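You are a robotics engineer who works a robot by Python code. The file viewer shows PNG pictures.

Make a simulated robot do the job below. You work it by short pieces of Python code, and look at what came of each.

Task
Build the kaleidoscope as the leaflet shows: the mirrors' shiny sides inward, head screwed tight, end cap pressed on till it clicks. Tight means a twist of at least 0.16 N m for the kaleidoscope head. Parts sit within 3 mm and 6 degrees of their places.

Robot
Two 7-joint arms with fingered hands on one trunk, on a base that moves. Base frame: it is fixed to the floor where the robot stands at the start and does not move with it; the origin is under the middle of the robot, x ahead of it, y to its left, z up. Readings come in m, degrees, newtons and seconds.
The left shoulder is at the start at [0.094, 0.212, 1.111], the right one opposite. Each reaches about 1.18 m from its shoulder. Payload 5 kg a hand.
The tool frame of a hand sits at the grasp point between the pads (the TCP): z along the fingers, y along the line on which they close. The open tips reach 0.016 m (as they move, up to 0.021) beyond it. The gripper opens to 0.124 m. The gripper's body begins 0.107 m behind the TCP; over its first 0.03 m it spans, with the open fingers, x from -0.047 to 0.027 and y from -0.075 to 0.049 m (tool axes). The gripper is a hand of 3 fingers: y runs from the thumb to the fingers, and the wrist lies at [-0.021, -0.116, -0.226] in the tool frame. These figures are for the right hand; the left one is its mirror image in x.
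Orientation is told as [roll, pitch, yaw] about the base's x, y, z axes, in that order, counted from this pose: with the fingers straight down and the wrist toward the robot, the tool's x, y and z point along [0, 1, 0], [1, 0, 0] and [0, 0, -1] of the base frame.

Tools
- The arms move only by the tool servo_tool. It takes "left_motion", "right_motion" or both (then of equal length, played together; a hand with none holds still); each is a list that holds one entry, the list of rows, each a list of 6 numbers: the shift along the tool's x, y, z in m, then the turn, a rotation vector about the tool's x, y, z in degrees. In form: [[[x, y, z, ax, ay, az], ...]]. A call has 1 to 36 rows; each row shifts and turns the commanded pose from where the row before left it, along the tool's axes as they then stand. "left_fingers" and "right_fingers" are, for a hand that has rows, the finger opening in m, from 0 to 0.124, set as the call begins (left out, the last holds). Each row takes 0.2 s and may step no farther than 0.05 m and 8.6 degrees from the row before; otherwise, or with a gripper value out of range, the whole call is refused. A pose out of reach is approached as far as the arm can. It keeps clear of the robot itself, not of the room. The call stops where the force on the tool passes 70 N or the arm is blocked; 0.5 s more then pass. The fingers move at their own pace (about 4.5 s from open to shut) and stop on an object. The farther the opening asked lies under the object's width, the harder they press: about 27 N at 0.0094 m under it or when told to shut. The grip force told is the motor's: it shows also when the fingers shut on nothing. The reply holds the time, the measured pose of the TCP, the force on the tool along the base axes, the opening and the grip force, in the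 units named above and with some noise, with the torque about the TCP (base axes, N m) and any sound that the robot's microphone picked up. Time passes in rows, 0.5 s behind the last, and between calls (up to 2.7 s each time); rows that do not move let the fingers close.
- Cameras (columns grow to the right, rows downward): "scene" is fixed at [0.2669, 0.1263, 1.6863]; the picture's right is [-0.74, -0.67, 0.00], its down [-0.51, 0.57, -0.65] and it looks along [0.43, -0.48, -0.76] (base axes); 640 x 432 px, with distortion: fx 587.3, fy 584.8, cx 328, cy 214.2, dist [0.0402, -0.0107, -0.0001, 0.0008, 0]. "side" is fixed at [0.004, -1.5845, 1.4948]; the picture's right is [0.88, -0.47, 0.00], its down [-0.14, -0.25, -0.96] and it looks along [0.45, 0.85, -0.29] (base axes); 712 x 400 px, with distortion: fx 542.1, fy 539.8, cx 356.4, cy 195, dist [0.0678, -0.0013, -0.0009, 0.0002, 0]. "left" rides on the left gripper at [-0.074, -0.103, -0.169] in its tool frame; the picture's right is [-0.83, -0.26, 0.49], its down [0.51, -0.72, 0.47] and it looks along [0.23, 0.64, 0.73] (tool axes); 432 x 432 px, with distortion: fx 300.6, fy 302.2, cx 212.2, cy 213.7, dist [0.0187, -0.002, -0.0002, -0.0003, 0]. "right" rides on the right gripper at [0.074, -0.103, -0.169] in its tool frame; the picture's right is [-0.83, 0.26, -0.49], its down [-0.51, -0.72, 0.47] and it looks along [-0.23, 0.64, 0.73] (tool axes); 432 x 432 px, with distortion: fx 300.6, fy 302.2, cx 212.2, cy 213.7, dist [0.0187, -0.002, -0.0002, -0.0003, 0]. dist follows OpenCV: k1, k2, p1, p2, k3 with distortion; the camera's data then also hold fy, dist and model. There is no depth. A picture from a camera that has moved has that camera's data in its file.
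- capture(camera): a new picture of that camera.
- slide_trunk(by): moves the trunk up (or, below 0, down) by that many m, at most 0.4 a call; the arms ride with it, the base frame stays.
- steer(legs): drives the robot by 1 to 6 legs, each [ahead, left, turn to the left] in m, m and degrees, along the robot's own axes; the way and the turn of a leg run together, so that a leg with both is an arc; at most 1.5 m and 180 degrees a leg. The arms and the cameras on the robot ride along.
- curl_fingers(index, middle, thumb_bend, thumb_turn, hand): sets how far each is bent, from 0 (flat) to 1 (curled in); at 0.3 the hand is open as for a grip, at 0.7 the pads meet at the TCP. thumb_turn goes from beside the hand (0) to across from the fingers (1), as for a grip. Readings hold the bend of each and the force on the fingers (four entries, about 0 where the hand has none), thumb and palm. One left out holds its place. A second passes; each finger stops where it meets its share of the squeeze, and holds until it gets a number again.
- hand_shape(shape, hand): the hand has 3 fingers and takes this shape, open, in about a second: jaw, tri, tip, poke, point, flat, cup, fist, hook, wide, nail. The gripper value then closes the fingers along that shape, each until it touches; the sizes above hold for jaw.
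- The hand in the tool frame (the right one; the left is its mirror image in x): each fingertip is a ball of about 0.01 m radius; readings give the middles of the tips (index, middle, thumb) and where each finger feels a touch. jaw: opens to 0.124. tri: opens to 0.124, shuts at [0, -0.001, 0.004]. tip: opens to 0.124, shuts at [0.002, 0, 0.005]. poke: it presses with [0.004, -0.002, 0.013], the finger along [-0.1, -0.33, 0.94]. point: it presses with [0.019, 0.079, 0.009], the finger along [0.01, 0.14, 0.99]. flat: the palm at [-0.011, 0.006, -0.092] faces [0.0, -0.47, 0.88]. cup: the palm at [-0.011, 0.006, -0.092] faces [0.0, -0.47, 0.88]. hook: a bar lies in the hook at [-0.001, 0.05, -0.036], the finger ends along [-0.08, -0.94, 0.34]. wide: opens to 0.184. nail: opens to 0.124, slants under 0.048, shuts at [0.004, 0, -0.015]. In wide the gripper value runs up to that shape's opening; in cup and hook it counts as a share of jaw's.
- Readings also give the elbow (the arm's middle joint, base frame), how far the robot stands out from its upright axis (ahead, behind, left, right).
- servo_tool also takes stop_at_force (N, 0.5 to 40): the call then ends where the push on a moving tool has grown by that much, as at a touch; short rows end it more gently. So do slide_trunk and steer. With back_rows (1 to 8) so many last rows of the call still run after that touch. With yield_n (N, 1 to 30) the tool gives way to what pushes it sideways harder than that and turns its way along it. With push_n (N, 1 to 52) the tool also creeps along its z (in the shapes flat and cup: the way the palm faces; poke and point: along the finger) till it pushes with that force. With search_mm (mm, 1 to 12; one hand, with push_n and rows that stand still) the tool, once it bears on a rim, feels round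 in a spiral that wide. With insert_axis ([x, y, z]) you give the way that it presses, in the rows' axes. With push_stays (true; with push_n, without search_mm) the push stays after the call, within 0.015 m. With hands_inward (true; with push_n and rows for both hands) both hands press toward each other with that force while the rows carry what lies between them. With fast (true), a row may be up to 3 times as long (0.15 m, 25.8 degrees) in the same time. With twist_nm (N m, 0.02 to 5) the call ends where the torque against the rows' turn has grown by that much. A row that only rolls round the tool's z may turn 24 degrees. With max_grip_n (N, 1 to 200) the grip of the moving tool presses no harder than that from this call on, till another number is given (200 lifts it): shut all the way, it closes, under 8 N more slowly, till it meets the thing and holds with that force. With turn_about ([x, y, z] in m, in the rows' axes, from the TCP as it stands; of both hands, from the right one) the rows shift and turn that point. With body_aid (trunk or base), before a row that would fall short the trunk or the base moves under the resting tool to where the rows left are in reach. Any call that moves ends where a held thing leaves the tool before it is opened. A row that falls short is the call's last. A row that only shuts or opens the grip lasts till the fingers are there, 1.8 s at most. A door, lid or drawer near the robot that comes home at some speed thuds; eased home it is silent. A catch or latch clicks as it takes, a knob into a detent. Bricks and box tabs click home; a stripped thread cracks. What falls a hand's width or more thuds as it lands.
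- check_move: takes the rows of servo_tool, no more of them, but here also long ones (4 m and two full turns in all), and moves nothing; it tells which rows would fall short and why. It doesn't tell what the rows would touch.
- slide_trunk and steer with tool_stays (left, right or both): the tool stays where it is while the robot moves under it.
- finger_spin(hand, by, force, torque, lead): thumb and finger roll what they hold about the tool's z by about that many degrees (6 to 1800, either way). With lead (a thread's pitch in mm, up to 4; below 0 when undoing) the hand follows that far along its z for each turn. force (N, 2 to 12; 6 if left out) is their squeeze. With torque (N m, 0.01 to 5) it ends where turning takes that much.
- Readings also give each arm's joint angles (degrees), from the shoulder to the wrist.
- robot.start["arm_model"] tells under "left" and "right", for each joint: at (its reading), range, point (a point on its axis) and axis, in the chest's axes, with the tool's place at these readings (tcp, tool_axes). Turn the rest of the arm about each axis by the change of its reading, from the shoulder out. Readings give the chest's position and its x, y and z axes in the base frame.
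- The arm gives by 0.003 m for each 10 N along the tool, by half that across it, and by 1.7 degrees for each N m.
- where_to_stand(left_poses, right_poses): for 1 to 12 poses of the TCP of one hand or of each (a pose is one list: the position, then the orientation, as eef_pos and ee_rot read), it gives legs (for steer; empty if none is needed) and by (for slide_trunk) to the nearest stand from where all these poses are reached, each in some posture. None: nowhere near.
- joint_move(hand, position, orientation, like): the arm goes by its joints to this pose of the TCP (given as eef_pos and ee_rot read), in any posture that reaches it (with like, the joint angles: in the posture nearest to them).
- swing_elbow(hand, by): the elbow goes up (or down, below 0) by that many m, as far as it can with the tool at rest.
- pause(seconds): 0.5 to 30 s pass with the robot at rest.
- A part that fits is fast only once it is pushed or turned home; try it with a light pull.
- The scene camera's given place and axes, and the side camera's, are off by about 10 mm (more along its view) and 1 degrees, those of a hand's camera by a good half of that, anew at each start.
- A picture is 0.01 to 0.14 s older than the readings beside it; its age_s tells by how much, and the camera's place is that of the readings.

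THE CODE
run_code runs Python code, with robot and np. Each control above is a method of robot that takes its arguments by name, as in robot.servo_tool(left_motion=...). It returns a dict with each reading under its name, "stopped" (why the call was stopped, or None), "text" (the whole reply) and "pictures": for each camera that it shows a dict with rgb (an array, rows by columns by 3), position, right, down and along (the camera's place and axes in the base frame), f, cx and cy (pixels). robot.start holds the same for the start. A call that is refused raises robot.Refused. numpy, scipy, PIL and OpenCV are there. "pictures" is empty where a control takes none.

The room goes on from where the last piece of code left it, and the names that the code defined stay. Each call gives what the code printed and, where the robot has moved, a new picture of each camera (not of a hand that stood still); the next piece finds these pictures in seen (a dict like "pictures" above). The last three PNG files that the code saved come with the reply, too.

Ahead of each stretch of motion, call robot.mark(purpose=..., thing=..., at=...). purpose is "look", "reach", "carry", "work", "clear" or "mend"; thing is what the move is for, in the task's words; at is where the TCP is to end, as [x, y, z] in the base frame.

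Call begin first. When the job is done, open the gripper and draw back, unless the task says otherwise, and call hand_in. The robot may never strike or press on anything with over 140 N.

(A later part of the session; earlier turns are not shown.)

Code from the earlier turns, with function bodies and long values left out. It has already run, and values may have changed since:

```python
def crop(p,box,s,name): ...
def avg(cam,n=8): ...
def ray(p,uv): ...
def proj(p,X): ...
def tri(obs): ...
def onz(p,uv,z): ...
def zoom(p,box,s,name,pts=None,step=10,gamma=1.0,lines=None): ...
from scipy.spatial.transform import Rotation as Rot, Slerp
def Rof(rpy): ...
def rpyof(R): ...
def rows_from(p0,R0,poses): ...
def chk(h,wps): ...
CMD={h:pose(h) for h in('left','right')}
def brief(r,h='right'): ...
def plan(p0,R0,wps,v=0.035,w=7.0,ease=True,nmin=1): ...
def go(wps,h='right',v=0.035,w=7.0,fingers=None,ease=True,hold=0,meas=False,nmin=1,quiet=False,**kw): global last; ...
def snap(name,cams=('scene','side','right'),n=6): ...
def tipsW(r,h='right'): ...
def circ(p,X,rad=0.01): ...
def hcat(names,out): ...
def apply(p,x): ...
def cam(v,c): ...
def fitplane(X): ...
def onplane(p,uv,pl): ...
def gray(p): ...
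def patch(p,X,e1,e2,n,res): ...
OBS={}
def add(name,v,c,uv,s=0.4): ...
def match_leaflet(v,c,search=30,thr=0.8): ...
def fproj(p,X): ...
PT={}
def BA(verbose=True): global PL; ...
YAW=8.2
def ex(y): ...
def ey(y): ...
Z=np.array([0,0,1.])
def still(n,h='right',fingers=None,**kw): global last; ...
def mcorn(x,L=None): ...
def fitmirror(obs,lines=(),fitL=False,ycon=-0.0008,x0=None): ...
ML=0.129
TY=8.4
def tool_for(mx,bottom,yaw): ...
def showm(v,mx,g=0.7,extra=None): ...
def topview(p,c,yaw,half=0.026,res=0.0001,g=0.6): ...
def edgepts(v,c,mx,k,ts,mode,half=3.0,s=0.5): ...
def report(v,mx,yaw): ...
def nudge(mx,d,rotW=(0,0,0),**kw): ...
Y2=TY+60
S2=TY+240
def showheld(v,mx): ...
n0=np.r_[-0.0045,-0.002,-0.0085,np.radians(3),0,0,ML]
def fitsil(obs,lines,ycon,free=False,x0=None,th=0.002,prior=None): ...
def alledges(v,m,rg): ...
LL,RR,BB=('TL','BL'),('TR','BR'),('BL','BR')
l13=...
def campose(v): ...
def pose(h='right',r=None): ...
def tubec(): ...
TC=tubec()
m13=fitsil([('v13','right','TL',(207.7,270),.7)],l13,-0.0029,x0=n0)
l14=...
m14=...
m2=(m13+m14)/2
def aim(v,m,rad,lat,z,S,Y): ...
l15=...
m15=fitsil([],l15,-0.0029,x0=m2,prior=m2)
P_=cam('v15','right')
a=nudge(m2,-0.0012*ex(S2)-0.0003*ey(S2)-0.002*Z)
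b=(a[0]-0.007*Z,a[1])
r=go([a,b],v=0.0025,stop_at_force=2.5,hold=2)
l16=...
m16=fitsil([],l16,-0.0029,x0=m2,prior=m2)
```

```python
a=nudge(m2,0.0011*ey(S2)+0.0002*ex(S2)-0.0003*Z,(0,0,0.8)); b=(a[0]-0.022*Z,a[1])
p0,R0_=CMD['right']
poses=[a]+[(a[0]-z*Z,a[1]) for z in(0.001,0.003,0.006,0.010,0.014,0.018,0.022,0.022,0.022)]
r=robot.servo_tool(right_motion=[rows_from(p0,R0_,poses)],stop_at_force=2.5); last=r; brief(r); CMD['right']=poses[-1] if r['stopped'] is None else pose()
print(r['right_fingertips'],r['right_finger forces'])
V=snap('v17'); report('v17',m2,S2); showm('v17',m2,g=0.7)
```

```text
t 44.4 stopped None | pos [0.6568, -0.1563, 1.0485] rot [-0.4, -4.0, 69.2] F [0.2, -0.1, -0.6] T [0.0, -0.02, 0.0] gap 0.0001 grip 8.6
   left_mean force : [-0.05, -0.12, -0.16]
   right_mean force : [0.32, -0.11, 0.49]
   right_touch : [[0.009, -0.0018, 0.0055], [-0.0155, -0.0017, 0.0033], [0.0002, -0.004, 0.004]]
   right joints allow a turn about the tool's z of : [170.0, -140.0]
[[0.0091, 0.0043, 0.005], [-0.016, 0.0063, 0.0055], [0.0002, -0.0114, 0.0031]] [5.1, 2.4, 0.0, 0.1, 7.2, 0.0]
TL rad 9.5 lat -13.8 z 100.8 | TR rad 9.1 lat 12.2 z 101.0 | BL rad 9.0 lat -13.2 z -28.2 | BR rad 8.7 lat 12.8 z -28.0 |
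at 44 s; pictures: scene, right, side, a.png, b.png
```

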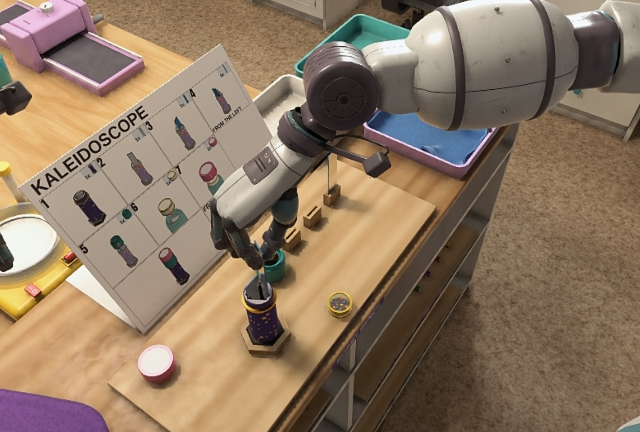

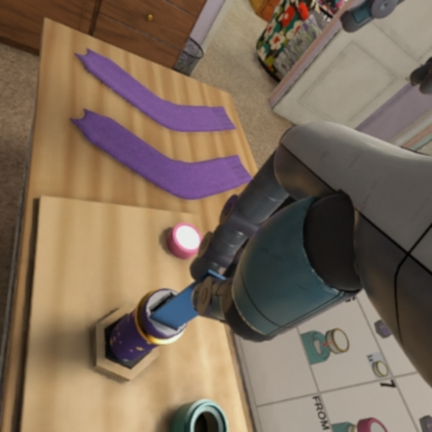

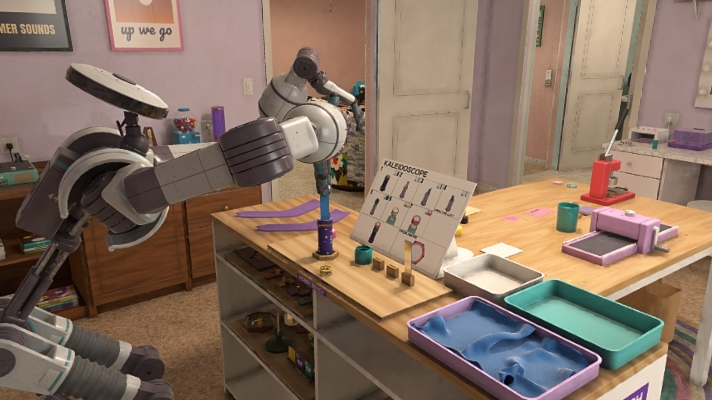

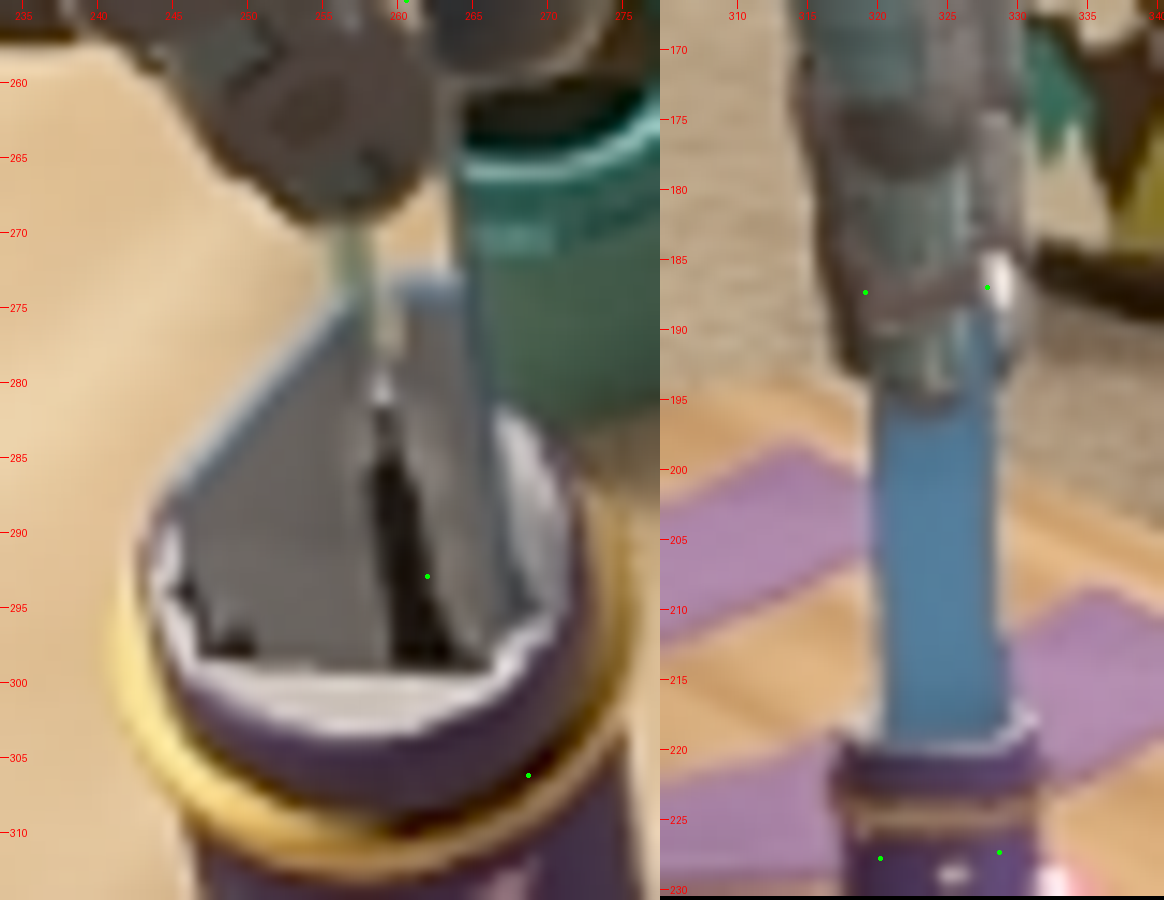

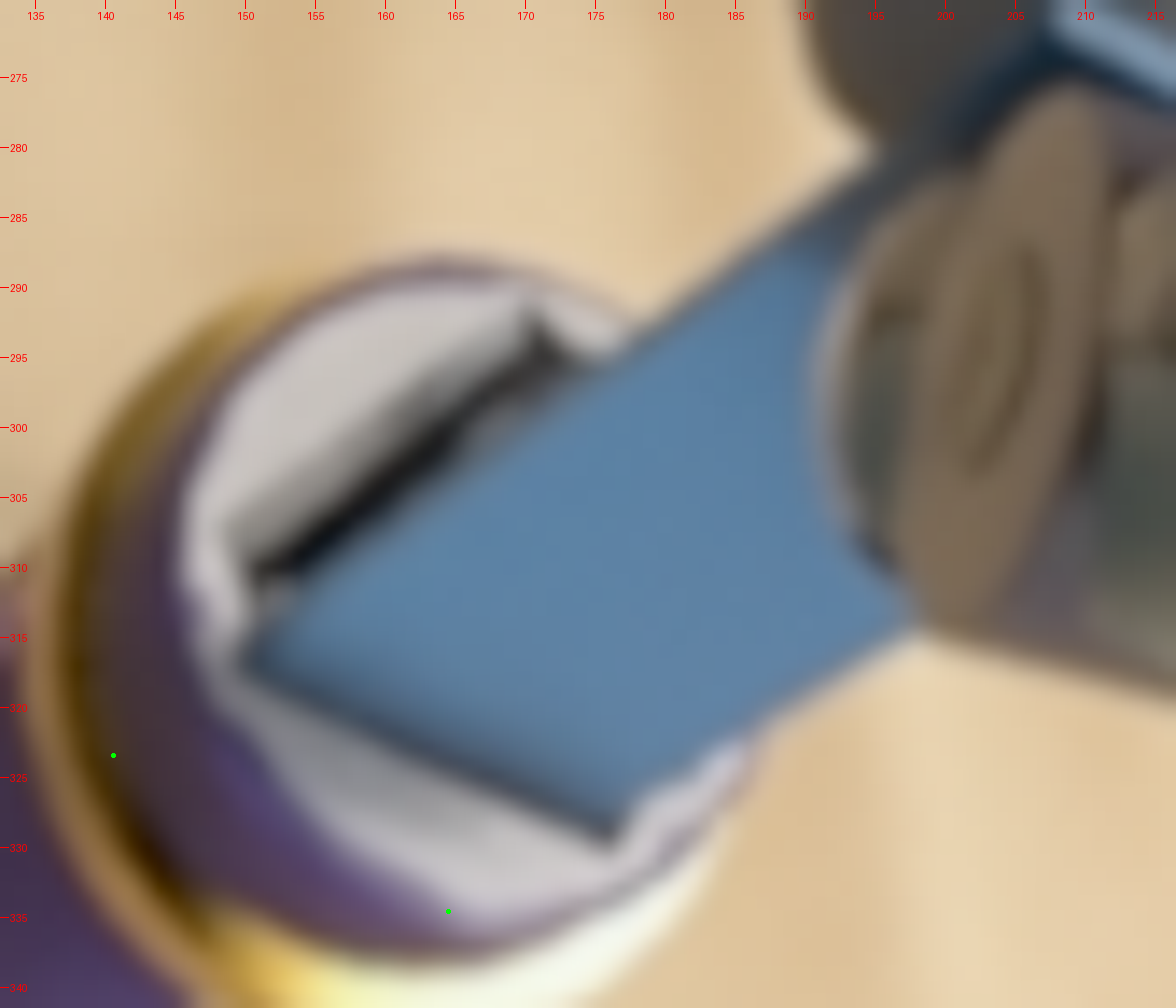

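```python
pc,Rc=CMD['right']; tg=pc.copy(); tg[2]=0.9925
r=go([(tg,Rc)],v=0.005,stop_at_force=2.5,ease=False,hold=2)
print(r['right_fingertips'],r['right_finger forces'])
V=snap('v18',n=3); report('v18',m2,S2); showm('v18',m2,g=0.7)
```

```text
t 47.4 stopped None | pos [0.6562, -0.1561, 0.9915] rot [-0.5, -4.0, 69.2] F [0.9, 1.1, 2.6] T [0.03, -0.04, -0.04] gap 0.0001 grip 7.9
   left_mean force : [-0.12, -0.08, 0.17]
   right_mean force : [-0.25, 0.34, 1.74]
   right_touch : [[0.01, -0.0022, 0.0052], [-0.0161, 0.0001, 0.0087], [-0.0005, -0.004, 0.0038]]
   right joints allow a turn about the tool's z of : [170.0, -170.0]
[[0.0091, 0.0043, 0.005], [-0.016, 0.0063, 0.0055], [0.0002, -0.0114, 0.0031]] [5.1, 4.3, 0.1, 0.0, 7.3, 0.0]
TL rad 11.3 lat -13.3 z 44.9 | TR rad 10.9 lat 12.7 z 45.1 | BL rad 10.6 lat -12.4 z -84.1 | BR rad 10.3 lat 13.6 z -83.9 |
at 47 s; pictures: scene, right, side, a.png, b.png
```

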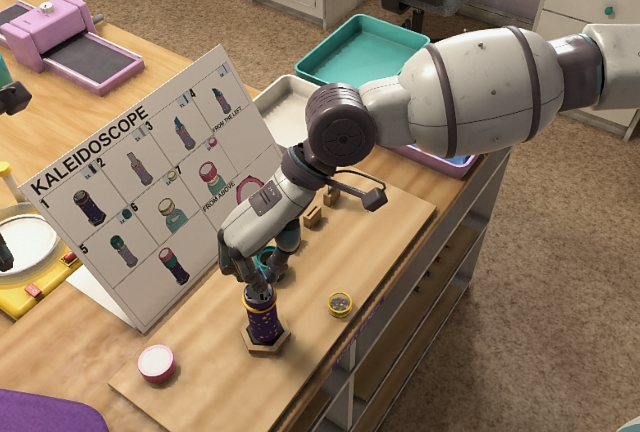

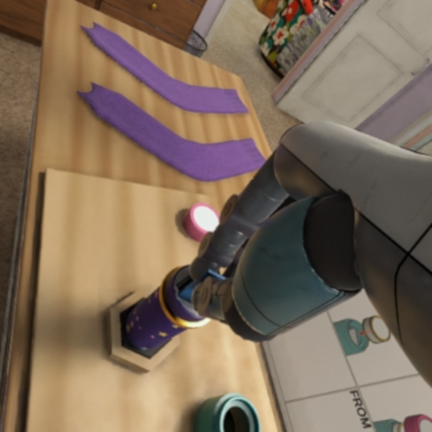

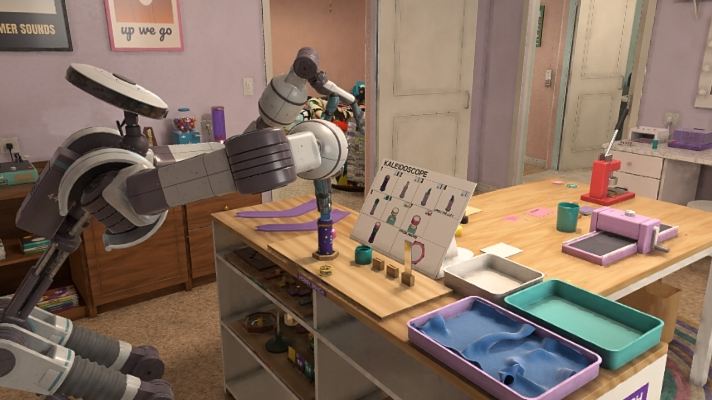

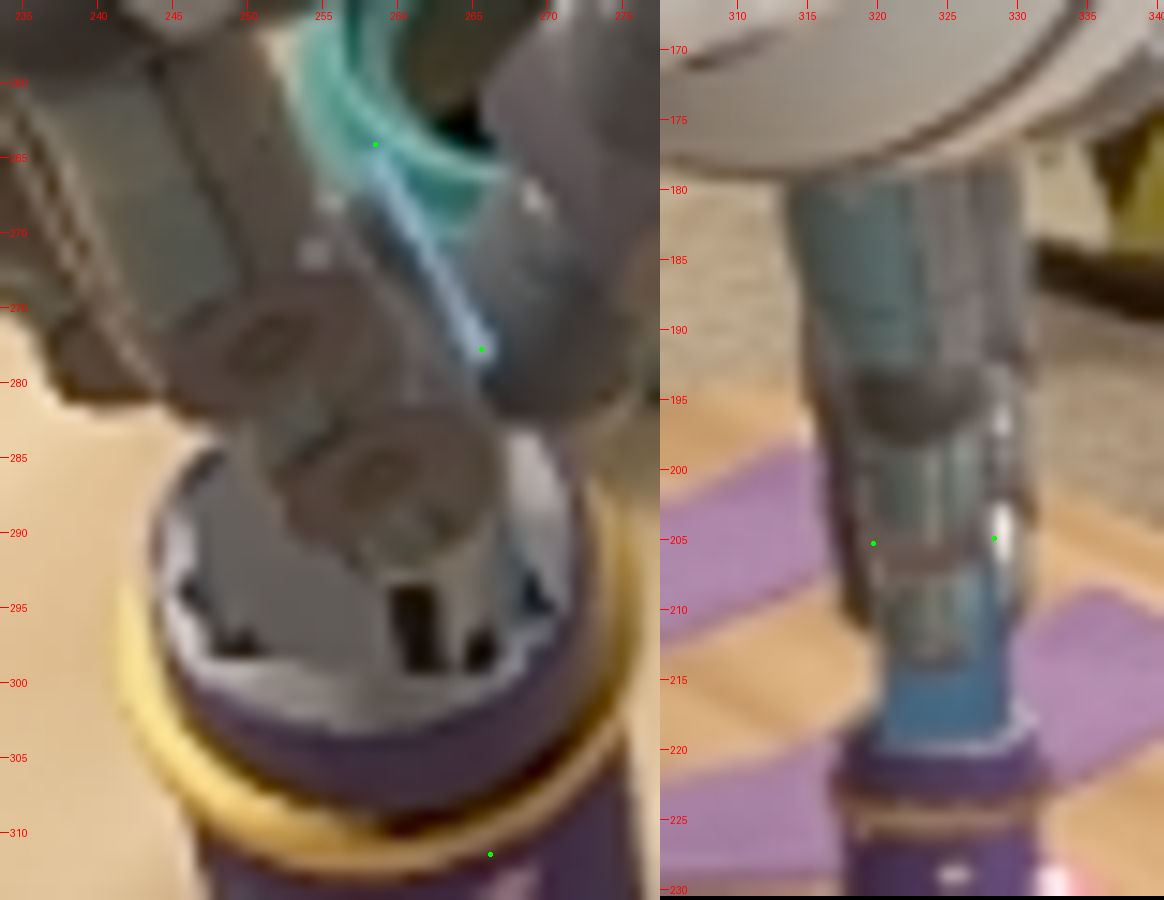

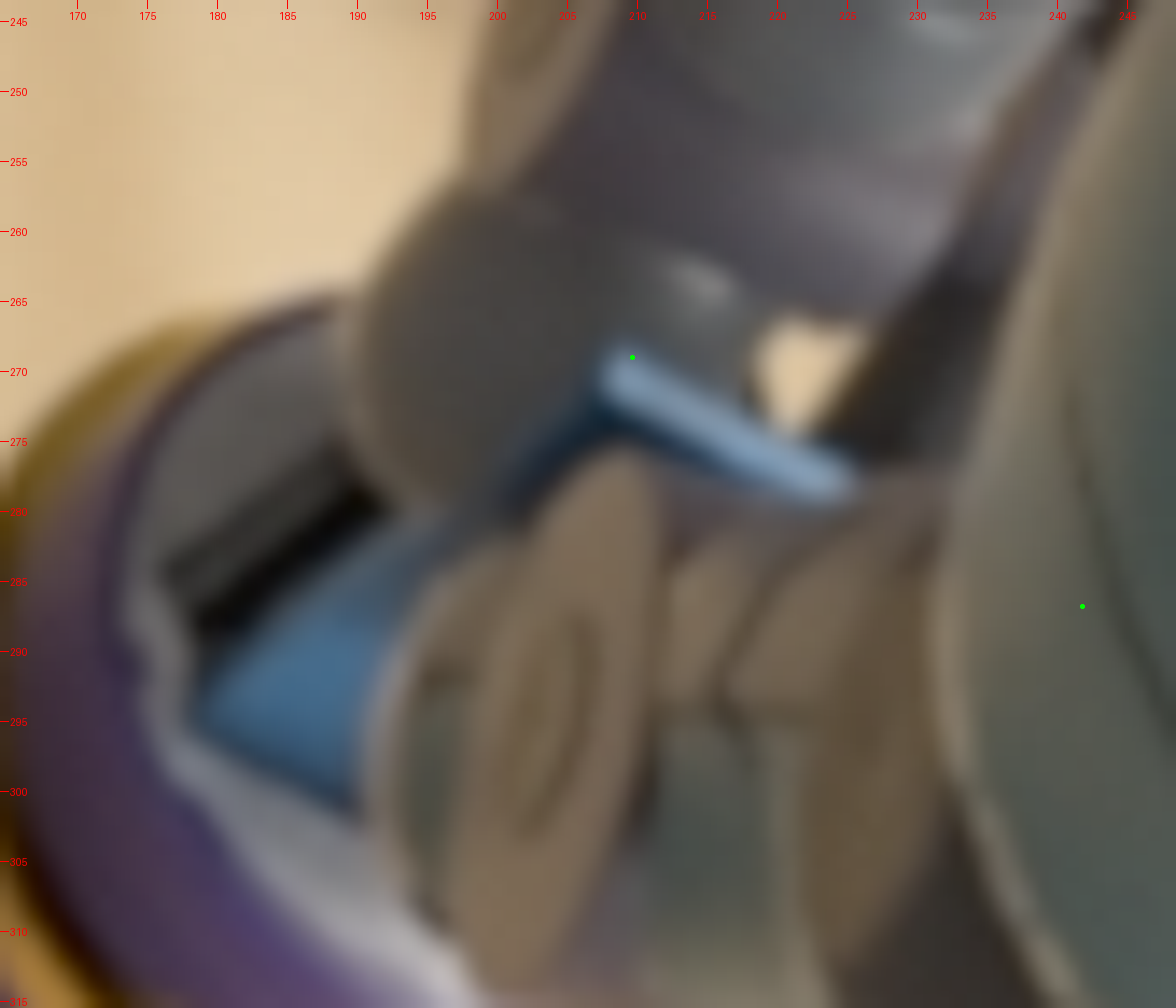

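```python
pc,Rc=CMD['right']
robot.mark(purpose='clear',thing='second mirror',at=(pc+0.02*Z).tolist())
r=go([(pc+0.004*Z,Rc)],v=0.004,ease=False,hold=3,fingers=0.024)
print(r['right_finger forces'])
g3=np.array([0.77855,-0.43685,0.953])+0.0035*ex(YAW)+0.0013*ey(YAW)
robot.mark(purpose='reach',thing='third mirror',at=g3.tolist())
pc,Rc=CMD['right']
r=go([(pc+[0,-0.002,0.026],Rc),((pc+g3)/2*[1,1,0]+[0,0,1.03],[0,-2,38]),(g3+[-0.002,0.008,0.035],[0,0,YAW]),(g3,[0,0,YAW])],v=0.028,hold=1)
V=snap('v19')
zoom(V['scene'],(230,255,290,320),12,'c1.png',step=5,gamma=.8,pts=proj(cam('v19','scene'),[TC+0.0105*ey(a)+s*0.013*ex(a)+z*Z for s in(-1,1) for z in(.018,) for a in(TY,S2)]))
zoom(V['side'],(305,195,345,235),14,'c2.png',step=5);hcat(['c1.png','c2.png'],'a.png')
p=cam('v19','right');zoom(p,(120,220,280,360),7,'b.png',gamma=0.7,pts=proj(p,[PT['m3L'],PT['m3R']]))
```

```text
t 48.9 stopped None | pos [0.6571, -0.1564, 0.9964] rot [-0.4, -4.0, 69.2] F [0.3, -0.3, 0.4] T [0.03, 0.01, 0.02] gap 0.0241 grip 0.1
   left_mean force : [-0.04, 0.02, -0.13]
   right_mean force : [0.13, 0.08, -0.25]
   right joints allow a turn about the tool's z of : [170.0, -160.0]
[0.0, 0.1, 0.0, 0.1, 0.0, 0.0]
t 52.4 stopped None | pos [0.7784, -0.4314, 0.9521] rot [0.2, 0.0, 8.3] F [-0.6, -0.7, 0.5] T [-0.01, 0.05, 0.04] gap 0.0233 grip 0.2
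   right joints allow a turn about the tool's z of : [160.0, -180.0]
at 52 s; pictures: scene, right, side, a.png, b.png
```

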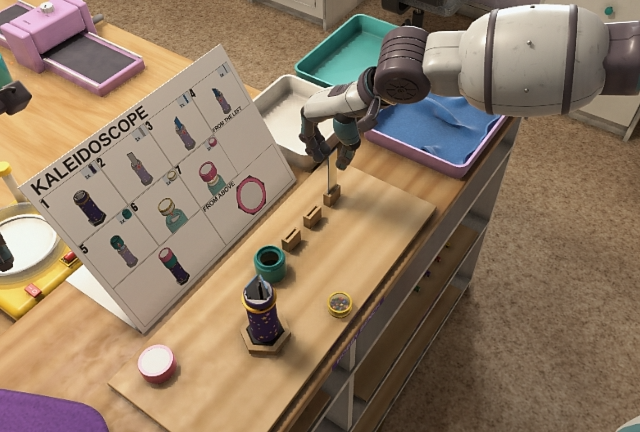

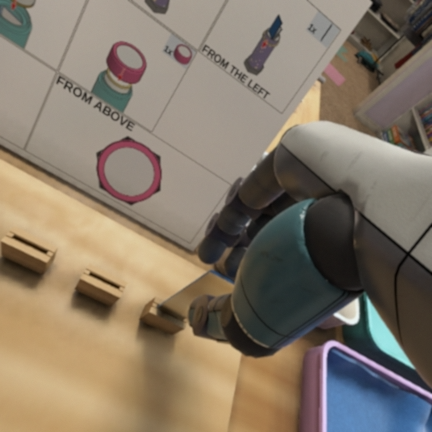

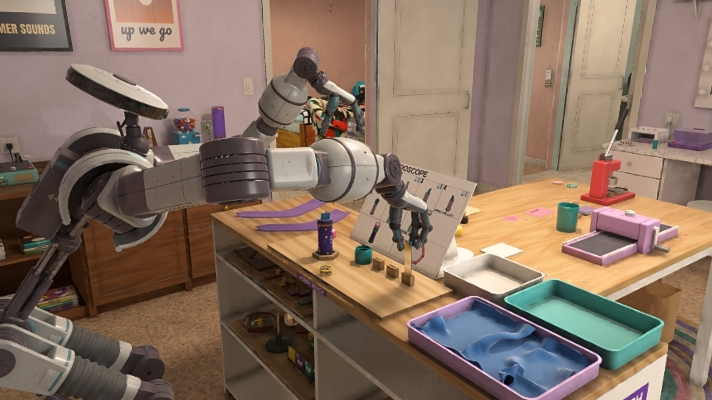

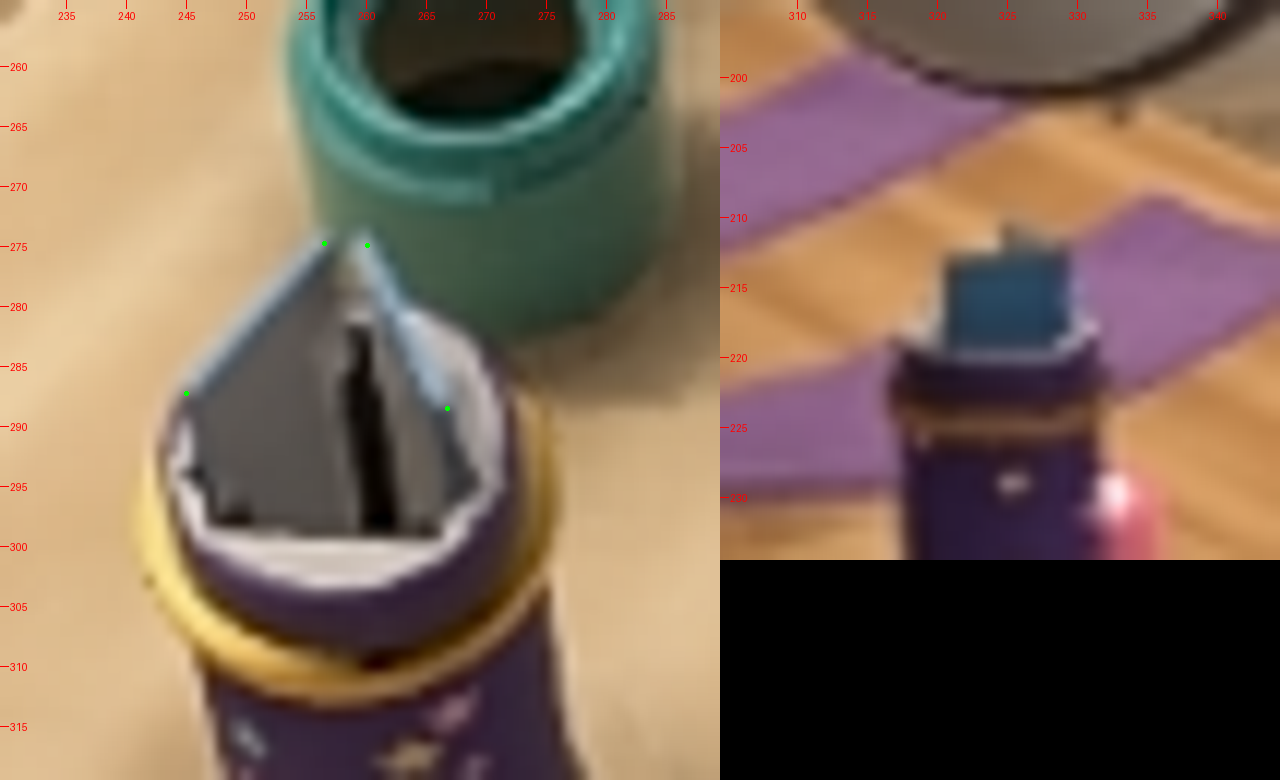

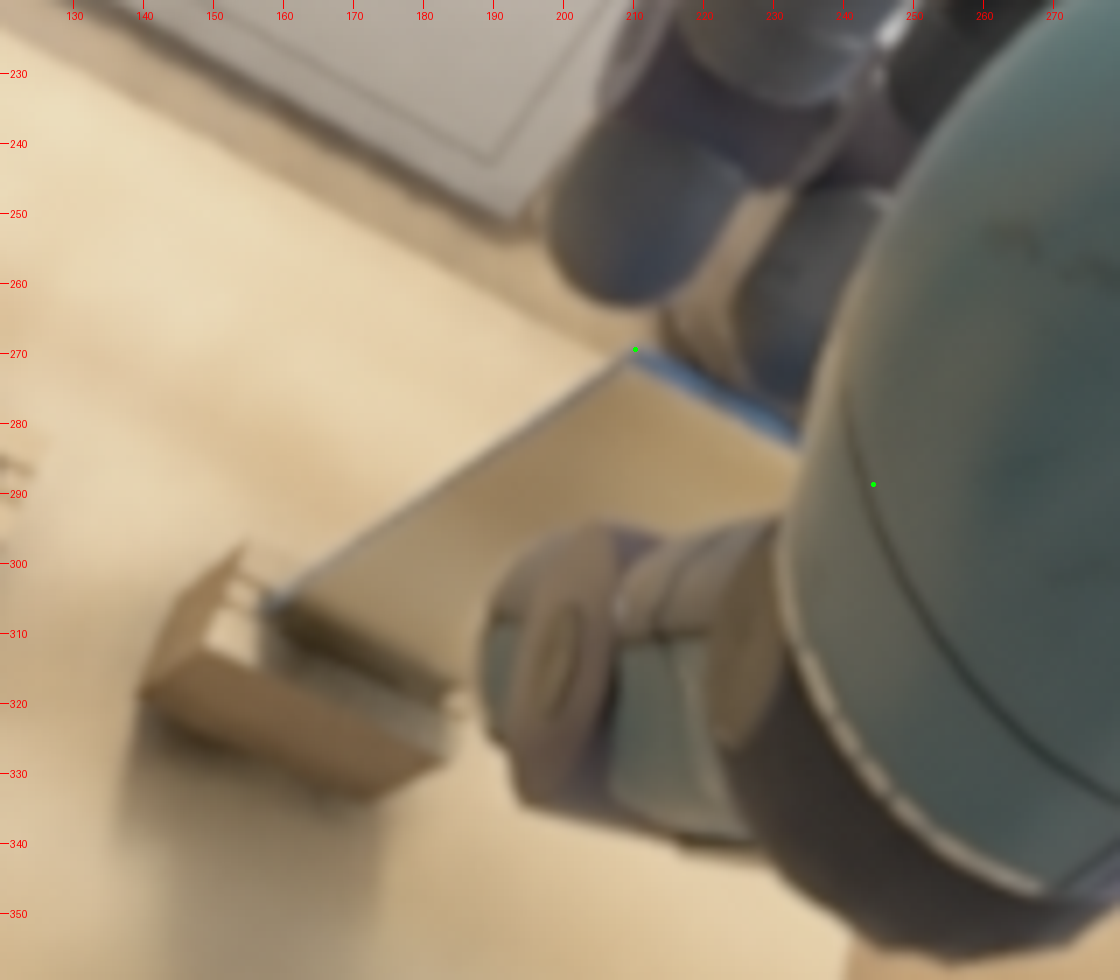

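```python
g3=g3-0.0012*ex(YAW)-0.0003*ey(YAW)
r=go([(g3,[0,0,YAW])],ease=False,hold=3,fingers=0.0,max_grip_n=8)
print(r['right_fingertips'],r['right_finger forces'])
S3=TY+120; Y3=S3
robot.mark(purpose='carry',thing='third mirror',at=(TC+0.0105*ey(S3)+0.037*Z).tolist())
r=go([(g3+0.0005*ey(YAW)+[0,0,0.008],[0,0,YAW]),(g3+0.0015*ey(YAW)+[0,0,0.042],[0,0,YAW])],v=0.005,ease=False,stop_at_force=3)
print(r['right_fingertips'],r['right_finger forces'])
V=snap('v20'); print(match_leaflet('v20','right',search=8))
n0=np.r_[-0.0035,-0.0015,-0.009,np.radians(3.2),0,0,ML]
showheld('v20',n0)
```

```text
t 53.6 stopped None | pos [0.7778, -0.4329, 0.9502] rot [0.3, -0.1, 8.3] F [-0.5, -0.3, -0.3] T [0.0, 0.0, -0.01] gap 0.0002 grip 7.9
   left_mean force : [-0.27, 0.25, -0.24]
   right_mean force : [0.12, -0.03, 0.25]
   right_touch : [[0.0077, -0.0011, 0.0065], None, [0.0009, -0.0028, 0.004]]
   right joints allow a turn about the tool's z of : [160.0, -180.0]
[[0.008, 0.0072, 0.0059], [-0.016, 0.0077, 0.0045], [0.0003, -0.0129, 0.0039]] [1.9, 0.1, 0.0, 0.0, 1.7, 0.0]
t 55.7 stopped None | pos [0.7797, -0.4339, 0.9933] rot [0.3, -0.1, 8.3] F [-0.5, 0.0, -0.2] T [0.02, -0.01, 0.02] gap 0.0002 grip 8.7
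   right_touch : [[0.0086, -0.0026, 0.0055], [-0.0158, 0.0, 0.0039], [0.0012, -0.0026, 0.0047]]
   right joints allow a turn about the tool's z of : [160.0, -170.0]
[[0.0095, 0.006, 0.0043], [-0.0155, 0.009, 0.0033], [0.0005, -0.0126, 0.0034]] [5.1, 2.2, 0.0, 0.0, 7.2, 0.1]
16
at 56 s; pictures: scene, right, side, a.png, b.png
```

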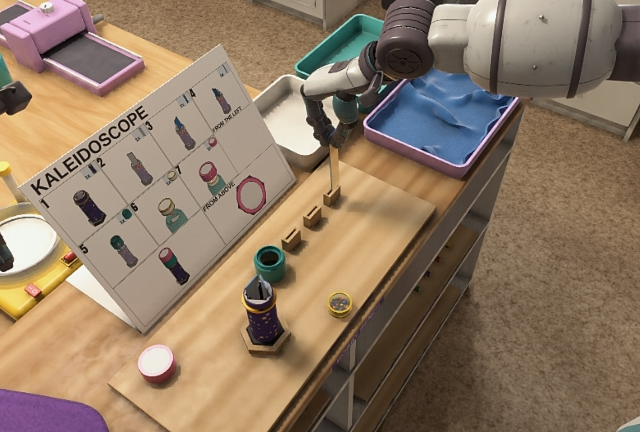

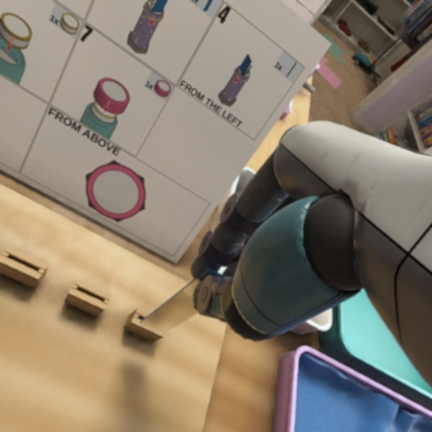

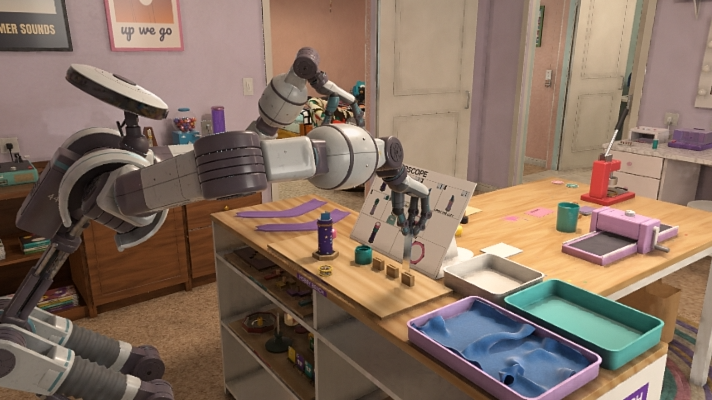

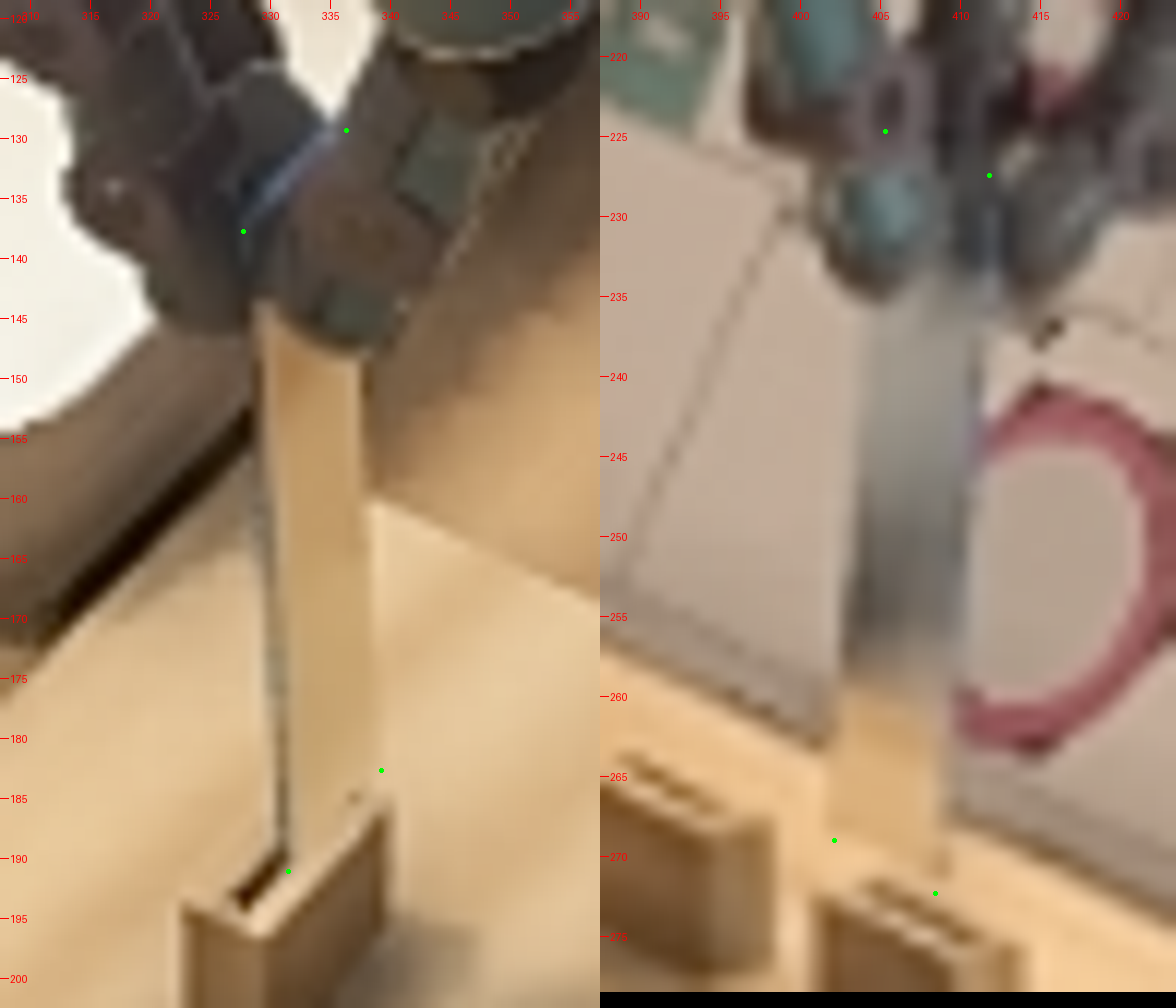

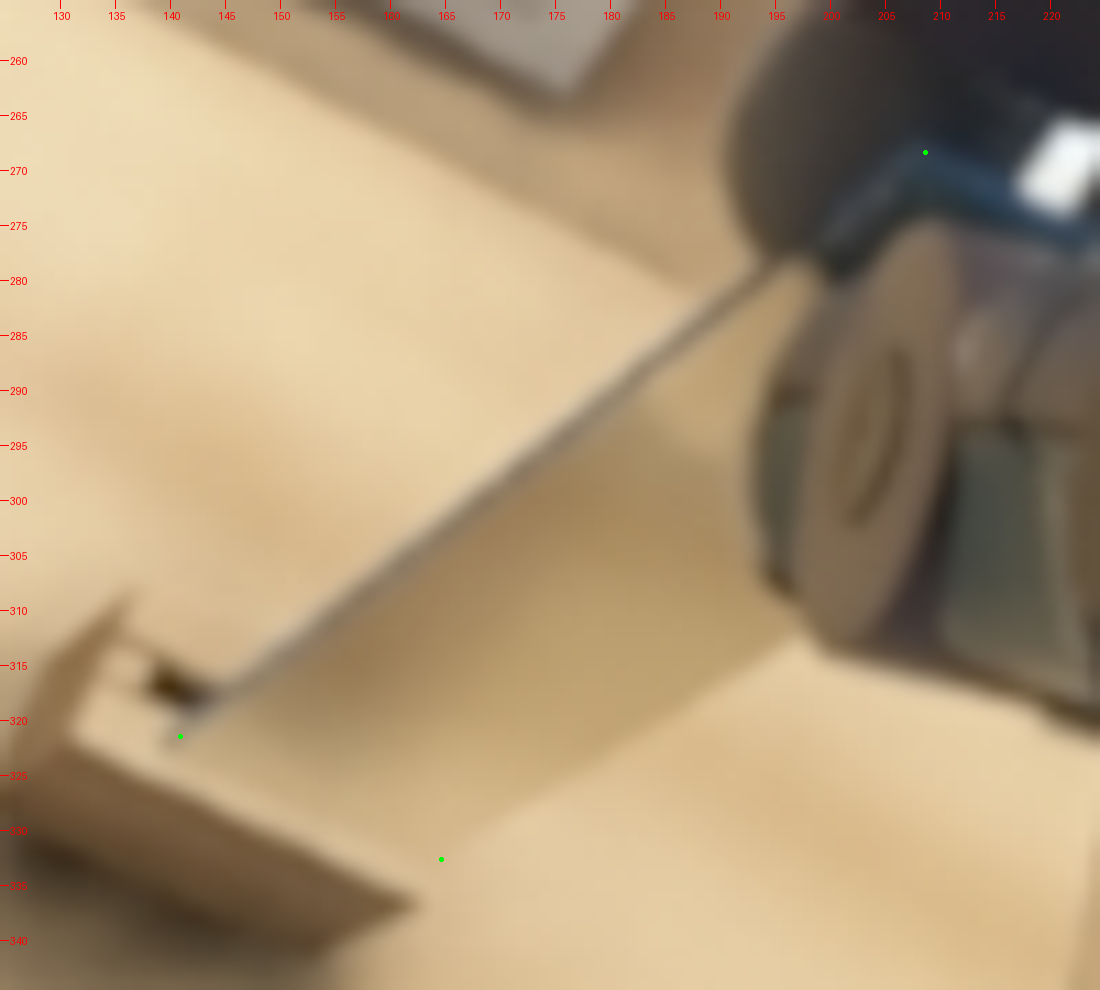

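```python
def ridges(v,m,rg): 
    L=[]
    for c,k,a,b in rg: L+=[x+('r',) for x in edgepts(v,c,m,k,np.linspace(a,b,5),'ridge',2.5,s=.4)]
    return L
l20=ridges('v20',n0,[('right',LL,.25,.85),('scene',LL,.4,.9)])+alledges('v20',n0,[('right',RR,.55,.85),('right',BB,.2,.7),('scene',RR,.38,.5),('side',LL,.3,.7),('side',RR,.25,.65)])
m20=fitsil([('v20','right','TL',(207.3,268),.7)],l20,-0.0022,x0=n0,prior=n0)
pt,Rt=tool_for(m20,TC+0.0105*ey(S3)+0.024*Z,Y3); print(pt,rpyof(Rt))
pc,Rc=CMD['right']
sl=Slerp([0,1],Rot.from_matrix([Rc,Rt]))
w1=pc*0.93+pt*0.07; w1[2]=pc[2]+0.04
w2=pc*0.45+pt*0.55; w2[2]=pt[2]+0.005
w3=pc*0.12+pt*0.88; w3[2]=pt[2]+0.012
wps=[(w1,sl(.08).as_matrix()),(w2,sl(.6).as_matrix()),(w3,sl(.93).as_matrix()),(pt,Rt)]
rows,_=plan(pc,Rc,wps,0.02,5.5); print(len(rows),robot.check_move(right_motion=[rows])['text'])
r=go(wps,v=0.02,w=5.5,hold=1)
print(r['right_fingertips'],r['right_finger forces'],r['right_joint angles'])
V=snap('v21'); report('v21',m20,S3); report(None,m20,S3); showm('v21',m20,g=0.8)
```

```text
v20 right ('TL', 'BL') [ 0.2 -0.1 -0.2 -0.1 -0. ]
v20 scene ('TL', 'BL') [-0.  -0.2 -0.2 -0.2  0.1]
v20 right ('TR', 'BR') [ 0.1  0.1  0.1 -0.   0.1]
v20 right ('BL', 'BR') [1.4 1.4 1.2 1.1 1.1]
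v20 scene ('TR', 'BR') [-0.   0.1  0.1  0.2  0.1]
v20 side ('TL', 'BL') [0.4 0.4 0.3 0.3 0.5]
v20 side ('TR', 'BR') [-0.8  0.5 -0.6 -0.4 -0.6]
top [-0.003  -0.0011 -0.0087] rot deg [ 3.3385 -0.0653 -2.4102] +- [0.2222 0.2779 0.9369] L,W [0.1291 0.0258] bottom [-0.0033 -0.0087  0.1202]
[ 0.7  0.7  0.  -0.5 -0.5 -0.1  0.3  0.1 -0.3 -0.2 -0.2  0.6  0.1 -0.  -0.1  0.  -0.3 -0.3  0.1 -0.   0.1  0.5  0.1 -0.2 -0.2 -0.4 -0.2  0.   0.
 -0.2 -0.2  0.3  1.1 -2.2  0.6  0.1  0.6  0.4  0.2 -0.3  0.5  0.4  0.5  0.1 -0.  -1.2]
[ 0.6519 -0.1429  1.1019] [  0.1357  -3.3362 125.9851]
25 every row is in reach
right fingertips at the last pose, as now bent (base frame): [[0.641, -0.143, 1.097], [0.66, -0.127, 1.098], [0.659, -0.152, 1.098]]
t 61.3 stopped None | pos [0.6498, -0.1443, 1.1033] rot [0.2, -3.5, 125.7] F [0.1, 0.5, 0.0] T [0.0, -0.02, 0.0] gap 0.0002 grip 7.7
   right_touch : [[0.0082, -0.0021, 0.0052], [-0.016, -0.0009, 0.0041], [0.0007, -0.0028, 0.0041]]
   right joints allow a turn about the tool's z of : [200.0, -50.0]
[[0.0095, 0.006, 0.0043], [-0.0151, 0.0064, 0.0038], [0.0005, -0.0126, 0.0034]] [4.8, 2.5, 0.0, 0.0, 7.1, 0.0] [-25.6, 134.8, 73.3, 93.4, 150.5, -86.4, -79.8]
TL rad 10.4 lat 16.0 z 153.4 | TR rad 10.2 lat -10.0 z 153.4 | BL rad 10.7 lat 16.2 z 24.4 | BR rad 10.5 lat -9.8 z 24.4 | 
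TL rad 10.8 lat 15.5 z 154.4 | TR rad 10.7 lat -10.5 z 154.4 | BL rad 11.2 lat 15.7 z 25.4 | BR rad 11.0 lat -10.3 z 25.4 |
at 61 s; pictures: scene, right, side, a.png, b.png
```

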